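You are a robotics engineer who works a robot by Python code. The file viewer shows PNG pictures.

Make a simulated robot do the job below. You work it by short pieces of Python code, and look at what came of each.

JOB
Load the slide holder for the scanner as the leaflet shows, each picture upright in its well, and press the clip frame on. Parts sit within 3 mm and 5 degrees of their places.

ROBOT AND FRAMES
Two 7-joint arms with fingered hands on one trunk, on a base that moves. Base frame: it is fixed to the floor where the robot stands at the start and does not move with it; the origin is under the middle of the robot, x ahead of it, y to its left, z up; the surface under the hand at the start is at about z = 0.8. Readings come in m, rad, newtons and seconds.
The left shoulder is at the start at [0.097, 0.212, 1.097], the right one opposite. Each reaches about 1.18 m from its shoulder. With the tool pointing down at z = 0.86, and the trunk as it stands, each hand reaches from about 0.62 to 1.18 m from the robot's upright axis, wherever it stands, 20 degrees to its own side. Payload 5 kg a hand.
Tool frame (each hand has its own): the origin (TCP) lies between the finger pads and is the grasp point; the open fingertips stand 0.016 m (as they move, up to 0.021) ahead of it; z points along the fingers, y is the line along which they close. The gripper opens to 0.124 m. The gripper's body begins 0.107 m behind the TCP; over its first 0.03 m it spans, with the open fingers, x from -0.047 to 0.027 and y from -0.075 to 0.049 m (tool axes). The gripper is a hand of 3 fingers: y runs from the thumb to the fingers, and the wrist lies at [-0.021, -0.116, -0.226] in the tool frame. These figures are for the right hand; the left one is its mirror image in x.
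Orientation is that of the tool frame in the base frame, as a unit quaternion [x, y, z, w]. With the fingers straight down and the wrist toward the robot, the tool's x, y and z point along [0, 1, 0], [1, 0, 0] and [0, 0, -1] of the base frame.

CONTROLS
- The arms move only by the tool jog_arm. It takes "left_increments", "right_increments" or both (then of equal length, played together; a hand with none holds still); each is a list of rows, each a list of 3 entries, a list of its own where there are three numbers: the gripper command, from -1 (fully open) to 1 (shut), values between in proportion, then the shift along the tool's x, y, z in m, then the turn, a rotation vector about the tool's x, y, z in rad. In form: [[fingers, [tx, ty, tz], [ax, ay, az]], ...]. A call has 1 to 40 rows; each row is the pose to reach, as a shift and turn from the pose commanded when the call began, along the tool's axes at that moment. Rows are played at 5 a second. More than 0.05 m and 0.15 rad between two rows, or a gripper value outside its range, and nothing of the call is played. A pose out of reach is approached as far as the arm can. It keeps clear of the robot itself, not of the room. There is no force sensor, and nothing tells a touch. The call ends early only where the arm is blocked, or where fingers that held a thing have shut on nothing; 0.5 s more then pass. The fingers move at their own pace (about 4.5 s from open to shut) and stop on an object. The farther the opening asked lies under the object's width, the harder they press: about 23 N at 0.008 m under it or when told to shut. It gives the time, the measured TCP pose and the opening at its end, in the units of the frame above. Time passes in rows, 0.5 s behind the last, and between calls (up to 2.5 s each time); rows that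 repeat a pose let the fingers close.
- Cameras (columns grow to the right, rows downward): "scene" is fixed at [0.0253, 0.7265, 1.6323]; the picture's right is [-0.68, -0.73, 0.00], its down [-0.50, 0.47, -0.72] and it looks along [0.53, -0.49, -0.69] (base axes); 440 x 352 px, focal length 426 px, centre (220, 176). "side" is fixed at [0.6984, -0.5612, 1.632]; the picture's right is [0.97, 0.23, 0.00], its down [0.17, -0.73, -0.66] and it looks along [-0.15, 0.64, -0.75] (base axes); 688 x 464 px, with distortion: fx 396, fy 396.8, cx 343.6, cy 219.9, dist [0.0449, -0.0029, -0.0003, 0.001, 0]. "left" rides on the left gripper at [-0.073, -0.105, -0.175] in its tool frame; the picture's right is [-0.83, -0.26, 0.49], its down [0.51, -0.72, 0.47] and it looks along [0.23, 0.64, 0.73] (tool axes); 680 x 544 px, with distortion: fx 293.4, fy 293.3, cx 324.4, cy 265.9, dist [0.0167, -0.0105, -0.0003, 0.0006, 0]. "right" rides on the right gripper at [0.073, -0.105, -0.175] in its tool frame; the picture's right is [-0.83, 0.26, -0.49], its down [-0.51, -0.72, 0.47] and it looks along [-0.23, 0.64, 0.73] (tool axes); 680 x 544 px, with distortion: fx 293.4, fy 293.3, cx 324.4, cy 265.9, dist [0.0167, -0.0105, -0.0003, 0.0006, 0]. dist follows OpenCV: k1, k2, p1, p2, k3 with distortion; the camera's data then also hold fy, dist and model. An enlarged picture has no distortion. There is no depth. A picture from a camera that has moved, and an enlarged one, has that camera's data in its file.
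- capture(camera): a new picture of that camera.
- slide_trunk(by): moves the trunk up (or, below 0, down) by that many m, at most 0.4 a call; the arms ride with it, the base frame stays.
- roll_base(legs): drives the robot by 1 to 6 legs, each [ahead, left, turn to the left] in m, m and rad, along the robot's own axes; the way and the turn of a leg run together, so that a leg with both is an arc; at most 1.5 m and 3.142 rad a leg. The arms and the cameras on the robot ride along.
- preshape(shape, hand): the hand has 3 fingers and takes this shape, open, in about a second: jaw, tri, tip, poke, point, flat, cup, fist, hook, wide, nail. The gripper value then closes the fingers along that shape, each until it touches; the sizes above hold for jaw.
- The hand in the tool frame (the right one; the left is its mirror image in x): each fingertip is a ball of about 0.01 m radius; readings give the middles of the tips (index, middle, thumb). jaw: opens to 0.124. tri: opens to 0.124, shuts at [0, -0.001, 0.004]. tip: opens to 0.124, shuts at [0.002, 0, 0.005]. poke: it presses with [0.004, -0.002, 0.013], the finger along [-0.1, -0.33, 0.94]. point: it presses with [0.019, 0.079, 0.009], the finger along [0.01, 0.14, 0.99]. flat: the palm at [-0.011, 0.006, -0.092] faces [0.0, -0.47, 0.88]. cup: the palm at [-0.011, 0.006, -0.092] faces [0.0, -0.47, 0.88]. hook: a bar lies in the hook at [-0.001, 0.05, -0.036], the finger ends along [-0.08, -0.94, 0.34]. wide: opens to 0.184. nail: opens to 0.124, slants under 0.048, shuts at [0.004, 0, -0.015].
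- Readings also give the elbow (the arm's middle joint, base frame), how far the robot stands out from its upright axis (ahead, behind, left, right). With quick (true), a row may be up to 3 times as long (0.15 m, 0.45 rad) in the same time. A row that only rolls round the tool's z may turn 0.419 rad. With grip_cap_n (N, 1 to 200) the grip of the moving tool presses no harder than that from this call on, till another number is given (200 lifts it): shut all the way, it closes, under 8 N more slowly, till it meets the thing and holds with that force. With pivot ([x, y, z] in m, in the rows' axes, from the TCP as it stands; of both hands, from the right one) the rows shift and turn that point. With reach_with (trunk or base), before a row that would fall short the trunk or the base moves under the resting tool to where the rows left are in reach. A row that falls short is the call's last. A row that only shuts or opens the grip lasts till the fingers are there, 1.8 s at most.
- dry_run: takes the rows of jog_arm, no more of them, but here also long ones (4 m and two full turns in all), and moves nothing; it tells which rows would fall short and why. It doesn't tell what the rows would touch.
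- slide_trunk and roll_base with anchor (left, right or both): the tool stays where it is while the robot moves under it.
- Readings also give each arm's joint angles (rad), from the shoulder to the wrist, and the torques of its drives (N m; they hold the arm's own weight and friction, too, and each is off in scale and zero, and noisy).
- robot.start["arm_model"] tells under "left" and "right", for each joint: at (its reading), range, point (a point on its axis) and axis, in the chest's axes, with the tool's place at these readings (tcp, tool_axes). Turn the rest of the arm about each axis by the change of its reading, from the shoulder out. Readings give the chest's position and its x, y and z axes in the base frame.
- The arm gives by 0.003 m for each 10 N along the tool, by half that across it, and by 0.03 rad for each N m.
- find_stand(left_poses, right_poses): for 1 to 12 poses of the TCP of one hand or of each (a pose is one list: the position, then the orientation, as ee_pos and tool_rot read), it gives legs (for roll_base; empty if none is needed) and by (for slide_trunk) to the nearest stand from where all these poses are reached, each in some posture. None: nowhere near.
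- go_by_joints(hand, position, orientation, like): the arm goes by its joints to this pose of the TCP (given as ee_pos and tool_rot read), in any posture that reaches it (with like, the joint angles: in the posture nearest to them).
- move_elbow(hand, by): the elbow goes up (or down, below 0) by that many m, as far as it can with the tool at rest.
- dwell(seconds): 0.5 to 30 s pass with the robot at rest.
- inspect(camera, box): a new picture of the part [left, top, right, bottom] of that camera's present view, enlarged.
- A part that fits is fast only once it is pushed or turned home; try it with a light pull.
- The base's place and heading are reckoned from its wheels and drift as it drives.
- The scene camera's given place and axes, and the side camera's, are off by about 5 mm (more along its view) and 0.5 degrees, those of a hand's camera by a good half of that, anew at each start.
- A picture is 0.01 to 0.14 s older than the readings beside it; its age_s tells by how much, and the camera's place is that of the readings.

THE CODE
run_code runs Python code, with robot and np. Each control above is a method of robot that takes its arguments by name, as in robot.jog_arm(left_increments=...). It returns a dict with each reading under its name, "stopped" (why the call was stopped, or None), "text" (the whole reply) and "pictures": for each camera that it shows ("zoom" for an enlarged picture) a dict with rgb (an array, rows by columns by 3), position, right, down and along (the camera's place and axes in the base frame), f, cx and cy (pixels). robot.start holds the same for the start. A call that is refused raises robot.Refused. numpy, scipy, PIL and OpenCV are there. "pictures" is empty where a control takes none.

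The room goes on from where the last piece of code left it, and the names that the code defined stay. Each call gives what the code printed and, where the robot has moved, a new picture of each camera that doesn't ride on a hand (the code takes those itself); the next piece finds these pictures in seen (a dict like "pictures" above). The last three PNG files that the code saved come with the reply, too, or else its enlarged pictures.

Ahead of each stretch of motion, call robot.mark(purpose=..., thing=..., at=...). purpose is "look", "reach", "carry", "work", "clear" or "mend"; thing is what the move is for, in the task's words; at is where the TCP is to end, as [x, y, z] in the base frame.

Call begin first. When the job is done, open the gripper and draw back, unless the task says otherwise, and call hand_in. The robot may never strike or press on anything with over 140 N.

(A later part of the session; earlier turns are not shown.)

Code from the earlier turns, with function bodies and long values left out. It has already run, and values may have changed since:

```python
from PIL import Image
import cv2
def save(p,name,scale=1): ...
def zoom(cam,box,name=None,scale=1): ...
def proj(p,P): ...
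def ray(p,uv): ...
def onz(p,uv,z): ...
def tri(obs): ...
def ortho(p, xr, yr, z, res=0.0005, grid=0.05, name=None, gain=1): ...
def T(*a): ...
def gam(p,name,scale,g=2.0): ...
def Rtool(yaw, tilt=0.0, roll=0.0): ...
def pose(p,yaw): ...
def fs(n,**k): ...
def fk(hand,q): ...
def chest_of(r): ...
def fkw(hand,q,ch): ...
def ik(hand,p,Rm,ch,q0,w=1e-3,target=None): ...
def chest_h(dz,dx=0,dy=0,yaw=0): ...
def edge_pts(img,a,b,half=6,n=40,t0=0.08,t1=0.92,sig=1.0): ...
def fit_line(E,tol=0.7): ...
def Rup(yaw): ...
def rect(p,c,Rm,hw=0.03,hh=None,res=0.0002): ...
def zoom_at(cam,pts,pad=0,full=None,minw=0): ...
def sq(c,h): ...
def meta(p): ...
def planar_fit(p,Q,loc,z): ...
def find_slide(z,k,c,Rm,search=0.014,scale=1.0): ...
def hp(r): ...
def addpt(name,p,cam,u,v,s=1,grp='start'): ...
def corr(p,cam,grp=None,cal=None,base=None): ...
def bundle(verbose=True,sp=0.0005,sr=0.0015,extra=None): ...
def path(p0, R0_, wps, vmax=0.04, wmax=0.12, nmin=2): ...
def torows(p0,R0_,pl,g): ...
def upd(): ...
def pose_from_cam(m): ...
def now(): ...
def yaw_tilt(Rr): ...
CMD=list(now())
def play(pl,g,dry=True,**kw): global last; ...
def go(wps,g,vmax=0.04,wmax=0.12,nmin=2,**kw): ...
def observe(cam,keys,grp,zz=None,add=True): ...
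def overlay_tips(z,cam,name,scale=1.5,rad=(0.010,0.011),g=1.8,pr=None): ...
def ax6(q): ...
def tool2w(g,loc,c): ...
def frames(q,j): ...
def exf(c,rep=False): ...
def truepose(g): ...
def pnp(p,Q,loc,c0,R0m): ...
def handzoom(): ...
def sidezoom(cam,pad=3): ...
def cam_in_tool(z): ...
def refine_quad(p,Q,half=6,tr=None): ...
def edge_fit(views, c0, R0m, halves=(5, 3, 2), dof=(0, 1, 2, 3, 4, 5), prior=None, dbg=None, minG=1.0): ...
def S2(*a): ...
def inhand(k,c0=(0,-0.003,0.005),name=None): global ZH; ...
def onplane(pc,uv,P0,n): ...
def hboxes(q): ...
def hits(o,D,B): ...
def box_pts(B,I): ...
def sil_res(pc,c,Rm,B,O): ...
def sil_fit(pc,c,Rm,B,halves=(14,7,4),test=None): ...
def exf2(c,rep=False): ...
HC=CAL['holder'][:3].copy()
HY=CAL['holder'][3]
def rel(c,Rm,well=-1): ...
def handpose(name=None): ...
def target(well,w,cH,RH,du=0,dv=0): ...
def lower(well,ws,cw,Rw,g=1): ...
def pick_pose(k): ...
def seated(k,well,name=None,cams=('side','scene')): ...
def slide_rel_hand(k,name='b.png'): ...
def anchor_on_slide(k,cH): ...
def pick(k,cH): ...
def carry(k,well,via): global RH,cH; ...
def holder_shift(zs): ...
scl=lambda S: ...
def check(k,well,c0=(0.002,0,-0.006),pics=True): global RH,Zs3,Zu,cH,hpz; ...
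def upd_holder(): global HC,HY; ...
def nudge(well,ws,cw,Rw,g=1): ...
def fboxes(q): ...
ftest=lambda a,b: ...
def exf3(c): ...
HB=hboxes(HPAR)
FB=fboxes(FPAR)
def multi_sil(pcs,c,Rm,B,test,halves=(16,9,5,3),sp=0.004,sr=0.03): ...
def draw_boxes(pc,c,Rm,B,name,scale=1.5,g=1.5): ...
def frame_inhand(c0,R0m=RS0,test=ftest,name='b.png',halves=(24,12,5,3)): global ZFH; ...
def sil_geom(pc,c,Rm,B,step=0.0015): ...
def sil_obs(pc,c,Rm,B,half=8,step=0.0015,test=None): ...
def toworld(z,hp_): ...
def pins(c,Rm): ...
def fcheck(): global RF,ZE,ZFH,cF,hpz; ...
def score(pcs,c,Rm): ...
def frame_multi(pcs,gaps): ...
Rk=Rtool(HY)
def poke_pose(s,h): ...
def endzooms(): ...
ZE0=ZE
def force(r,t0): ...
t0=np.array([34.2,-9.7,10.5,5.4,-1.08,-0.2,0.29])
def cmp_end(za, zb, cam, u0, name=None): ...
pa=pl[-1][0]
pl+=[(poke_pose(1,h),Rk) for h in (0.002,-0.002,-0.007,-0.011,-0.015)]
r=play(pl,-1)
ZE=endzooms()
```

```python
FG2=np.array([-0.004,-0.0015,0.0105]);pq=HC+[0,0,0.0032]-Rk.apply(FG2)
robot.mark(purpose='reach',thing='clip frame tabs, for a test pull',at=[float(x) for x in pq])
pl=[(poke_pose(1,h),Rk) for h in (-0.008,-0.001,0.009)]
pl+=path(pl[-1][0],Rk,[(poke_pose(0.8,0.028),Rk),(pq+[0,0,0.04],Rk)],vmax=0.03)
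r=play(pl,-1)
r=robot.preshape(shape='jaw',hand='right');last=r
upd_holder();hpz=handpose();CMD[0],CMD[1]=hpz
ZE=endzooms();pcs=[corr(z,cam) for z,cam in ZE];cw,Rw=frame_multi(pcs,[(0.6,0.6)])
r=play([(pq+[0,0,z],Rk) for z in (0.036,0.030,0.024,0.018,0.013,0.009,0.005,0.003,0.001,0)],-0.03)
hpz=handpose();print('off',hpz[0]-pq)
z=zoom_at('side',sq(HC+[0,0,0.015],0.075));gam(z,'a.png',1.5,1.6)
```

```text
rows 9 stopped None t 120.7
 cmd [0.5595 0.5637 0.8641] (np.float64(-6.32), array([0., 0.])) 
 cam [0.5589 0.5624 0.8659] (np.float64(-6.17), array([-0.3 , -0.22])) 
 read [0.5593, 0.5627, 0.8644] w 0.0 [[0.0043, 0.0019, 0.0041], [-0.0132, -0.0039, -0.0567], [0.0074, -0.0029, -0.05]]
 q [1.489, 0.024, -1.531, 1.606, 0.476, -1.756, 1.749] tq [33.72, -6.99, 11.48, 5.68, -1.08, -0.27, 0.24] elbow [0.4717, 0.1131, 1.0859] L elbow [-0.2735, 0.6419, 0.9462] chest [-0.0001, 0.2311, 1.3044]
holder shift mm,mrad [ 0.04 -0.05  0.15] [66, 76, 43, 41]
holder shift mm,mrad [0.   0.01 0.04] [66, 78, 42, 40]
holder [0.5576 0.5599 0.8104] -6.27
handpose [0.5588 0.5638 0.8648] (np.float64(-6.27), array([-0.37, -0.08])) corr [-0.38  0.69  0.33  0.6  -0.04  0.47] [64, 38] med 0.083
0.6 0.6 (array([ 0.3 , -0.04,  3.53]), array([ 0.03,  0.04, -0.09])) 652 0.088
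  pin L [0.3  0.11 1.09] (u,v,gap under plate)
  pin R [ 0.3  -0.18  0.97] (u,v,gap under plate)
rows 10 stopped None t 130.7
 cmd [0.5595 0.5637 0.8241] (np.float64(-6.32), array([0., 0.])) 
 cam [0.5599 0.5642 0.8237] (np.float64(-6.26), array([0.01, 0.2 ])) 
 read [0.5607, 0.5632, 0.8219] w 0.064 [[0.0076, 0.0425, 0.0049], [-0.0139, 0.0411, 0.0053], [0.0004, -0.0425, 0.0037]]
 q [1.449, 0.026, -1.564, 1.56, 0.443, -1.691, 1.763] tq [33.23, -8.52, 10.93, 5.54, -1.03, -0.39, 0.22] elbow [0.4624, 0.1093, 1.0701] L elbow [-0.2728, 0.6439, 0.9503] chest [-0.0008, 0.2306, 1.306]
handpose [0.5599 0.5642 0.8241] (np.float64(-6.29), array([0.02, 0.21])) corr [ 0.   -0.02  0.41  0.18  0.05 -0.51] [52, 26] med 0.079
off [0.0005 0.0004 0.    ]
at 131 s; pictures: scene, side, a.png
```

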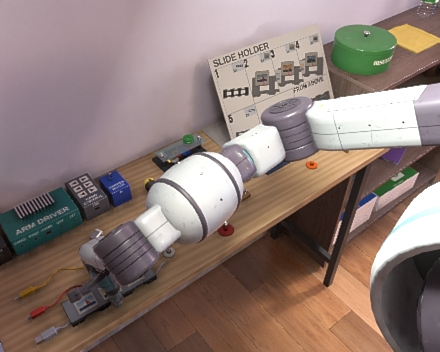

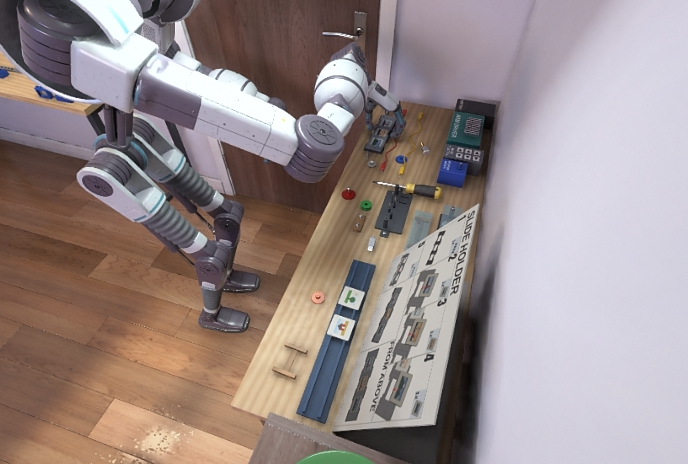

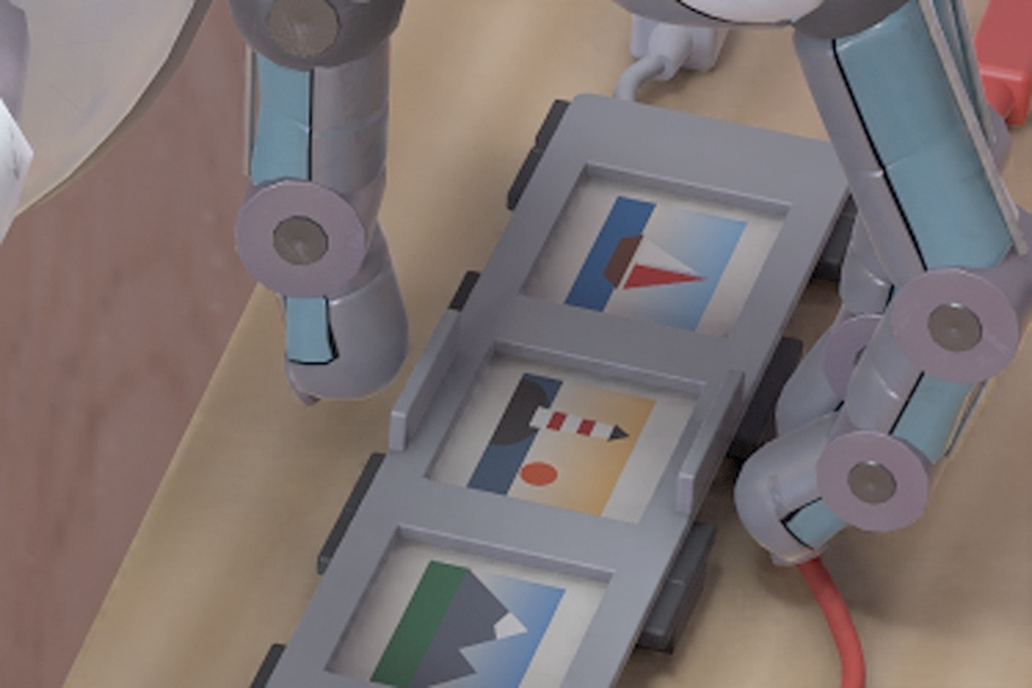

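```python
ZE1=endzooms()
robot.mark(purpose='work',thing='clip frame, light test pull',at=[float(x) for x in pq+[0,0,0.004]])
r=play([(pq,Rk)]*2,1,grip_cap_n=5)
r=play([(pq+[0,0,z],Rk) for z in (0.001,0.0025,0.0042)],1)
ZE=endzooms();pcs=[corr(z,cam) for z,cam in ZE]
for dz in (0,0.003):
    c,Rm,n,e=multi_sil(pcs,HC+[0,0,dz],Rup(HY),HB,None,(12,7,4,3));print('holder',rel(c,Rm,0),n,e)
c2,R2,n,e=multi_sil(pcs,HC+[0,0,0.0065],Rm,FB,'any',(10,7,4,3));print('frame',rel(c2,R2,0),n,e)
for i,nm in ((1,'a.png'),(2,'b.png')):
    im=Image.fromarray(np.hstack([(255*(z[i][0]['rgb']/255.)**0.6).astype(np.uint8) for z in (ZE1,ZE)]));im=im.resize((1400,int(im.height*1400/im.width)),Image.LANCZOS);im.save(nm)
```

```text
rows 2 stopped None t 132.3
 cmd [0.5595 0.5637 0.8241] (np.float64(-6.32), array([0., 0.])) 
 cam [0.5599 0.5642 0.8235] (np.float64(-6.27), array([0.02, 0.18])) 
 read [0.5606, 0.5633, 0.8216] w 0.0498 [[0.0088, 0.0335, 0.0049], [-0.0155, 0.0333, 0.0049], [-0.0003, -0.0367, 0.0035]]
 q [1.447, 0.026, -1.564, 1.56, 0.443, -1.691, 1.763] tq [33.48, -7.81, 11.57, 6.15, -1.07, -0.29, 0.24] elbow [0.4624, 0.1093, 1.0701] L elbow [-0.2728, 0.6439, 0.9503] chest [-0.0008, 0.2307, 1.306]
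rows 3 stopped None t 133.2
 cmd [0.5595 0.5637 0.8283] (np.float64(-6.32), array([0., 0.])) 
 cam [0.5609 0.5628 0.8285] (np.float64(-6.19), array([0.06, 0.2 ])) 
 read [0.5605, 0.5626, 0.8277] w 0.0497 [[0.0088, 0.0335, 0.0049], [-0.0155, 0.0333, 0.0049], [-0.0003, -0.0367, 0.0035]]
 q [1.45, 0.026, -1.559, 1.566, 0.447, -1.698, 1.761] tq [34.05, -7.87, 11.28, 5.88, -1.07, -0.31, 0.35] elbow [0.4635, 0.1096, 1.0717] L elbow [-0.2728, 0.6439, 0.9503] chest [-0.0008, 0.2307, 1.306]
holder (array([-0.19,  0.16,  4.14]), array([ 0.22,  1.68, -0.1 ])) [43, 61, 23, 34] 0.053
holder (array([-0.19,  0.16,  4.14]), array([ 0.22,  1.68, -0.1 ])) [43, 61, 23, 34] 0.053
frame (array([0.25, 0.11, 7.62]), array([-0.03,  1.74, -0.17])) [192, 227, 162, 129] 0.083
at 133 s; pictures: scene, side, a.png, b.png
```

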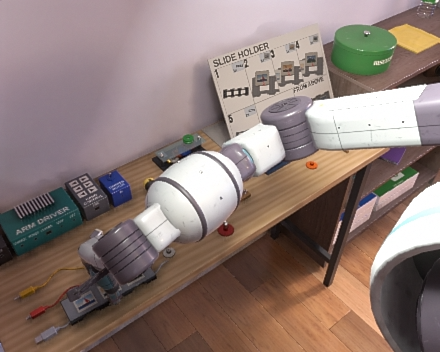

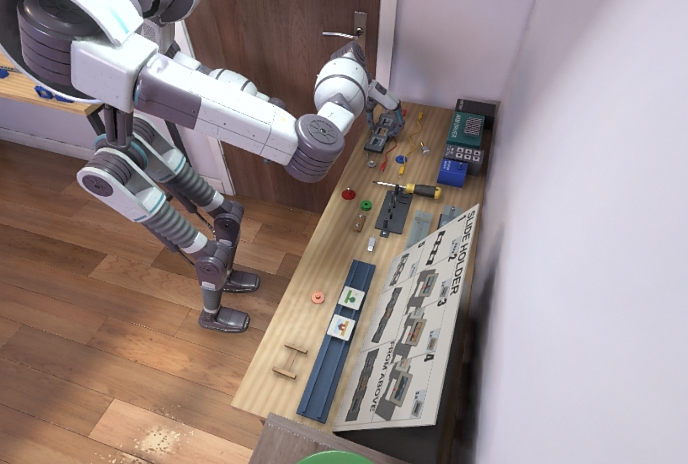

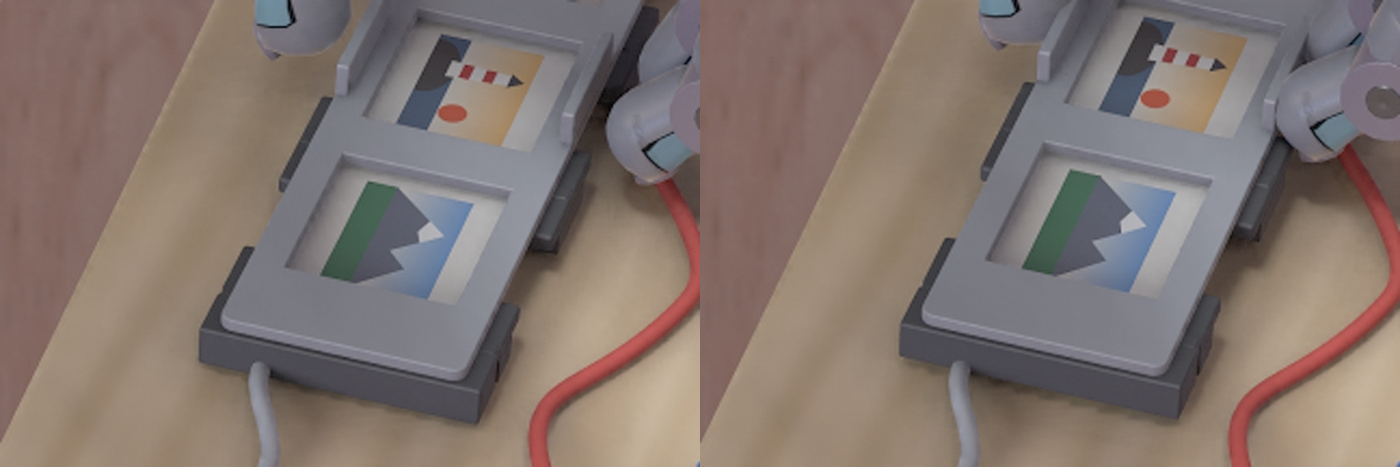

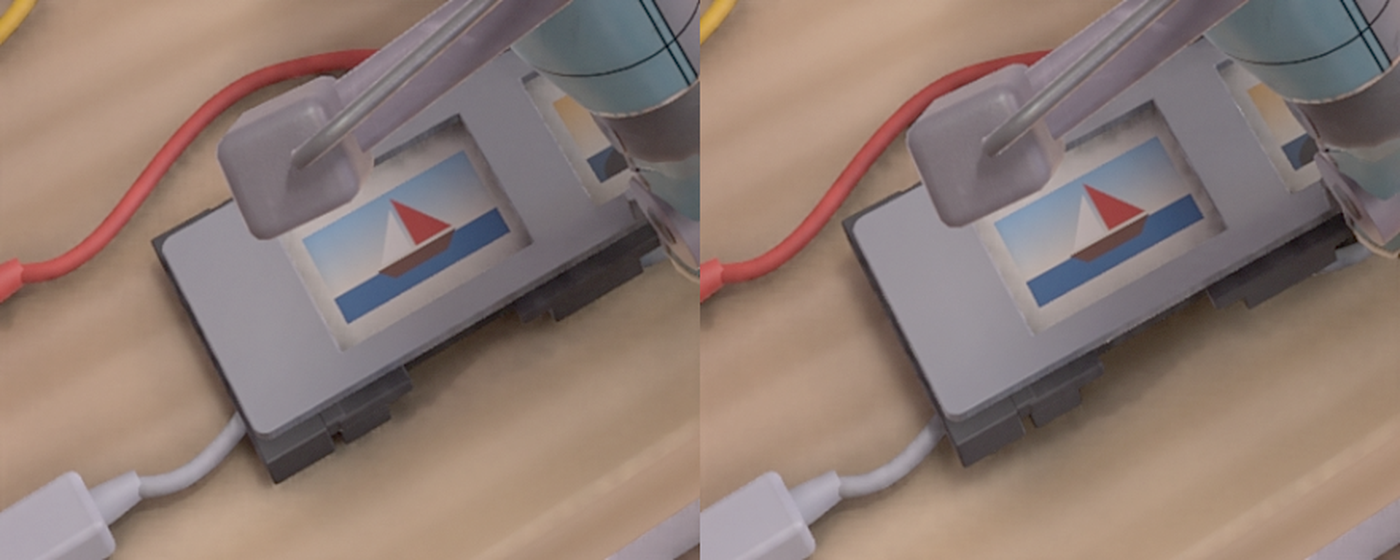

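```python
robot.mark(purpose='carry',thing='loaded slide holder',at=[float(x) for x in pq])
r=play([(pq+[0,0,z],Rk) for z in (0.0025,0.001,-0.0003)],1)
pcs=[corr(z,cam) for z,cam in endzooms()];c,Rm,n,e=multi_sil(pcs,HC,Rup(HY),HB,None,(12,7,4,3));print('holder',rel(c,Rm,0));assert rel(c,Rm,0)[0][2]<0.8
pe=np.array([0.535,0.36,0.98])
robot.mark(purpose='clear',thing='loaded slide holder',at=[float(x) for x in pe])
r=play([(CMD[0].copy(),Rk)],-0.05);assert r['right_width']>0.058
pl=[(pq+[0,0,z],Rk) for z in (0.005,0.016)]+path(pq+[0,0,0.016],Rk,[(pq+[-0.002,-0.025,0.08],Rk),(pe,Rk)],vmax=0.035)
r=play(pl,-1,grip_cap_n=200)
upd_holder()
for k,w in (('boat',-1),('light',0),('mount',1)): seated(k,w)
ZE=endzooms();cw,Rw=frame_multi([corr(z,cam) for z,cam in ZE],[(0.6,0.6)])
observe('side',['tree','house'],'end',add=False)
box=HC+np.array([[-0.11,0.04,0],[-0.11,-0.04,0],[0.11,0.04,0],[0.11,-0.04,0]])@Rup(HY).T
gam(zoom_at('scene',box),'a.png',2,1.3);gam(zoom_at('side',box,pad=3),'b.png',1.5,1.3)
```

```text
rows 3 stopped None t 134.2
 cmd [0.5595 0.5637 0.8238] (np.float64(-6.32), array([0., 0.])) 
 cam [0.5606 0.563  0.8235] (np.float64(-6.2), array([0.02, 0.3 ])) 
 read [0.5599, 0.5617, 0.8224] w 0.0497 [[0.0088, 0.0335, 0.0049], [-0.0155, 0.0333, 0.0049], [-0.0003, -0.0367, 0.0035]]
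 q [1.447, 0.026, -1.56, 1.56, 0.442, -1.691, 1.759] tq [33.35, -8.06, 11.37, 5.8, -1.24, -0.22, 0.32] elbow [0.4641, 0.1123, 1.0699] L elbow [-0.2728, 0.6439, 0.9503] chest [-0.0007, 0.2308, 1.306]
holder (array([0.49, 0.88, 0.11]), array([ 0.46, -0.02, -0.13]))
rows 1 stopped None t 135.6
 cmd [0.5595 0.5637 0.8238] (np.float64(-6.32), array([0., 0.])) 
 cam [0.5605 0.563  0.8236] (np.float64(-6.19), array([0.03, 0.31])) 
 read [0.5598, 0.5617, 0.8225] w 0.0636 [[0.0079, 0.0413, 0.0053], [-0.0148, 0.0414, 0.0046], [-0.0002, -0.0444, 0.0042]]
 q [1.445, 0.026, -1.56, 1.56, 0.442, -1.691, 1.759] tq [32.91, -7.44, 11.05, 5.3, -1.05, -0.42, 0.35] elbow [0.4641, 0.1123, 1.0699] L elbow [-0.2728, 0.6439, 0.9503] chest [-0.0008, 0.2307, 1.306]
rows 12 stopped None t 138.5
 cmd [0.535 0.36  0.98 ] (np.float64(-6.32), array([0., 0.])) 
 cam [0.5363 0.3595 0.9814] (np.float64(-6.2), array([0.12, 0.2 ])) 
 read [0.5371, 0.3596, 0.9796] w 0.1198 [[0.0082, 0.0729, 0.0039], [-0.016, 0.0723, 0.0038], [-0.0004, -0.0718, 0.0024]]
 q [1.726, 0.45, -1.569, 2.152, 0.742, -1.82, 1.871] tq [32.76, -0.5, 11.86, 2.14, -1.03, -0.56, 0.28] elbow [0.5094, -0.0846, 1.1989] L elbow [-0.2733, 0.6431, 0.947] chest [-0.0007, 0.2301, 1.3041]
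holder shift mm,mrad [ 0.9  -0.67 -2.39] [49, 64, 41, 50]
holder shift mm,mrad [ 0.01 -0.08 -0.23] [58, 76, 39, 47]
holder [0.5585 0.5591 0.8104] -6.42
boat in well (array([0.37, 0.05, 0.8 ]), array([ 0.11, -1.58, -0.78])) [-0.55  0.53  0.23  0.95  0.5  -0.02  0.11 -0.06 -0.73 -0.02  0.82 -0.13]
light in well (array([ 0.42, -0.37,  0.62]), array([ 0.05, -0.29,  0.03])) [-0.11  2.27  2.41  0.03 -0.05  0.02  0.   -0.14 -0.08 -0.04  0.06 -0.06]
mount in well (array([ 0.47, -0.12,  0.59]), array([-0.01, -0.2 , -0.02])) [-0.09  2.45  2.45  0.03  0.   -0.04  0.04 -0.12 -0.17 -0.06  0.03  0.06]
0.6 0.6 (array([ 0.34, -0.05,  3.6 ]), array([ 0.12,  0.  , -0.05])) 568 0.066
  pin L [0.34 0.04 1.1 ] (u,v,gap under plate)
  pin R [ 0.33 -0.13  1.09] (u,v,gap under plate)
side tree [ 0.6023 -0.0861  0.8164] -7.23 0.999 0.01 [40, 37, 40, 34] 1.0 True
side house [ 0.5966 -0.1627  0.8164] 173.77 0.9976 0.01 [40, 38, 40, 39] 0.99 True
at 139 s; pictures: scene, side, a.png, b.png
```

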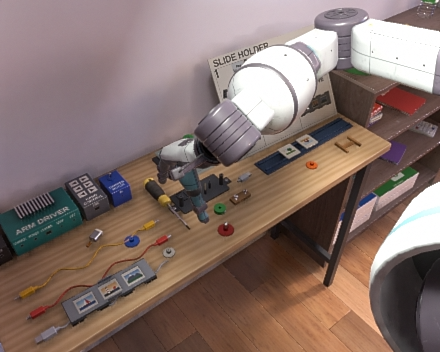

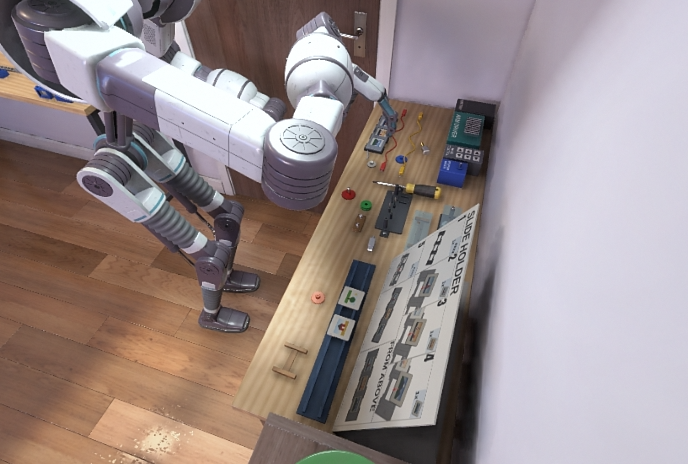

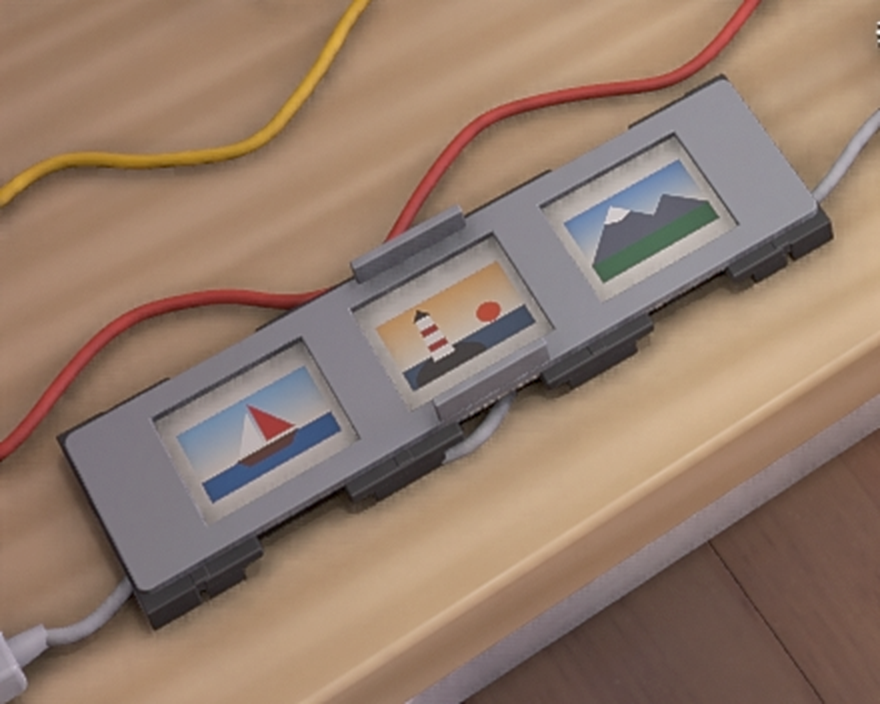

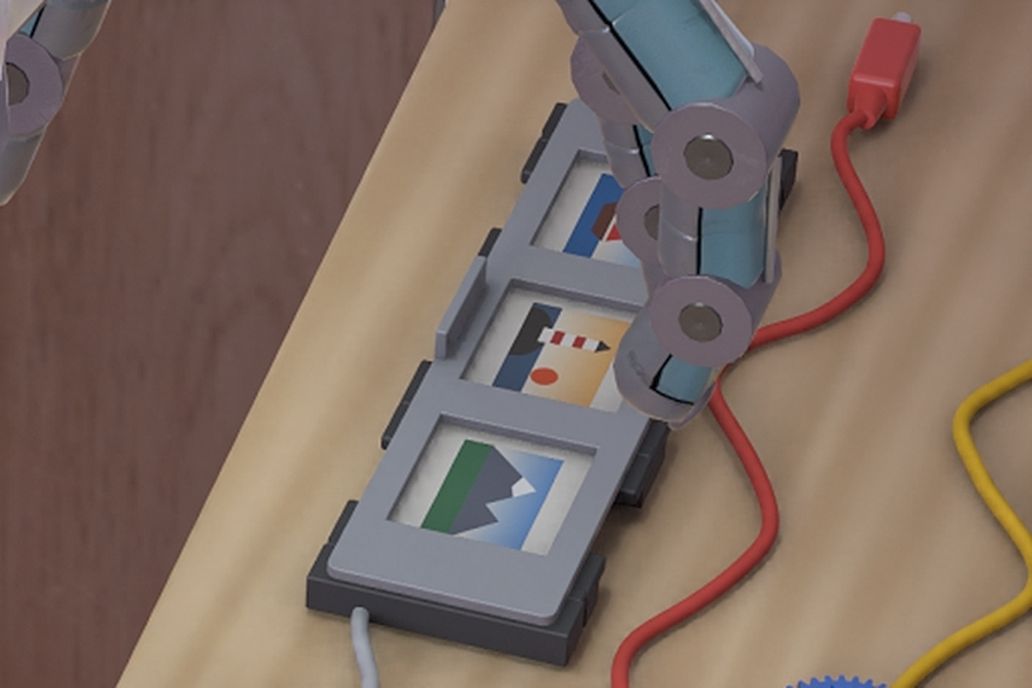

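Request:
hand_in()

```text
Handed in.
```

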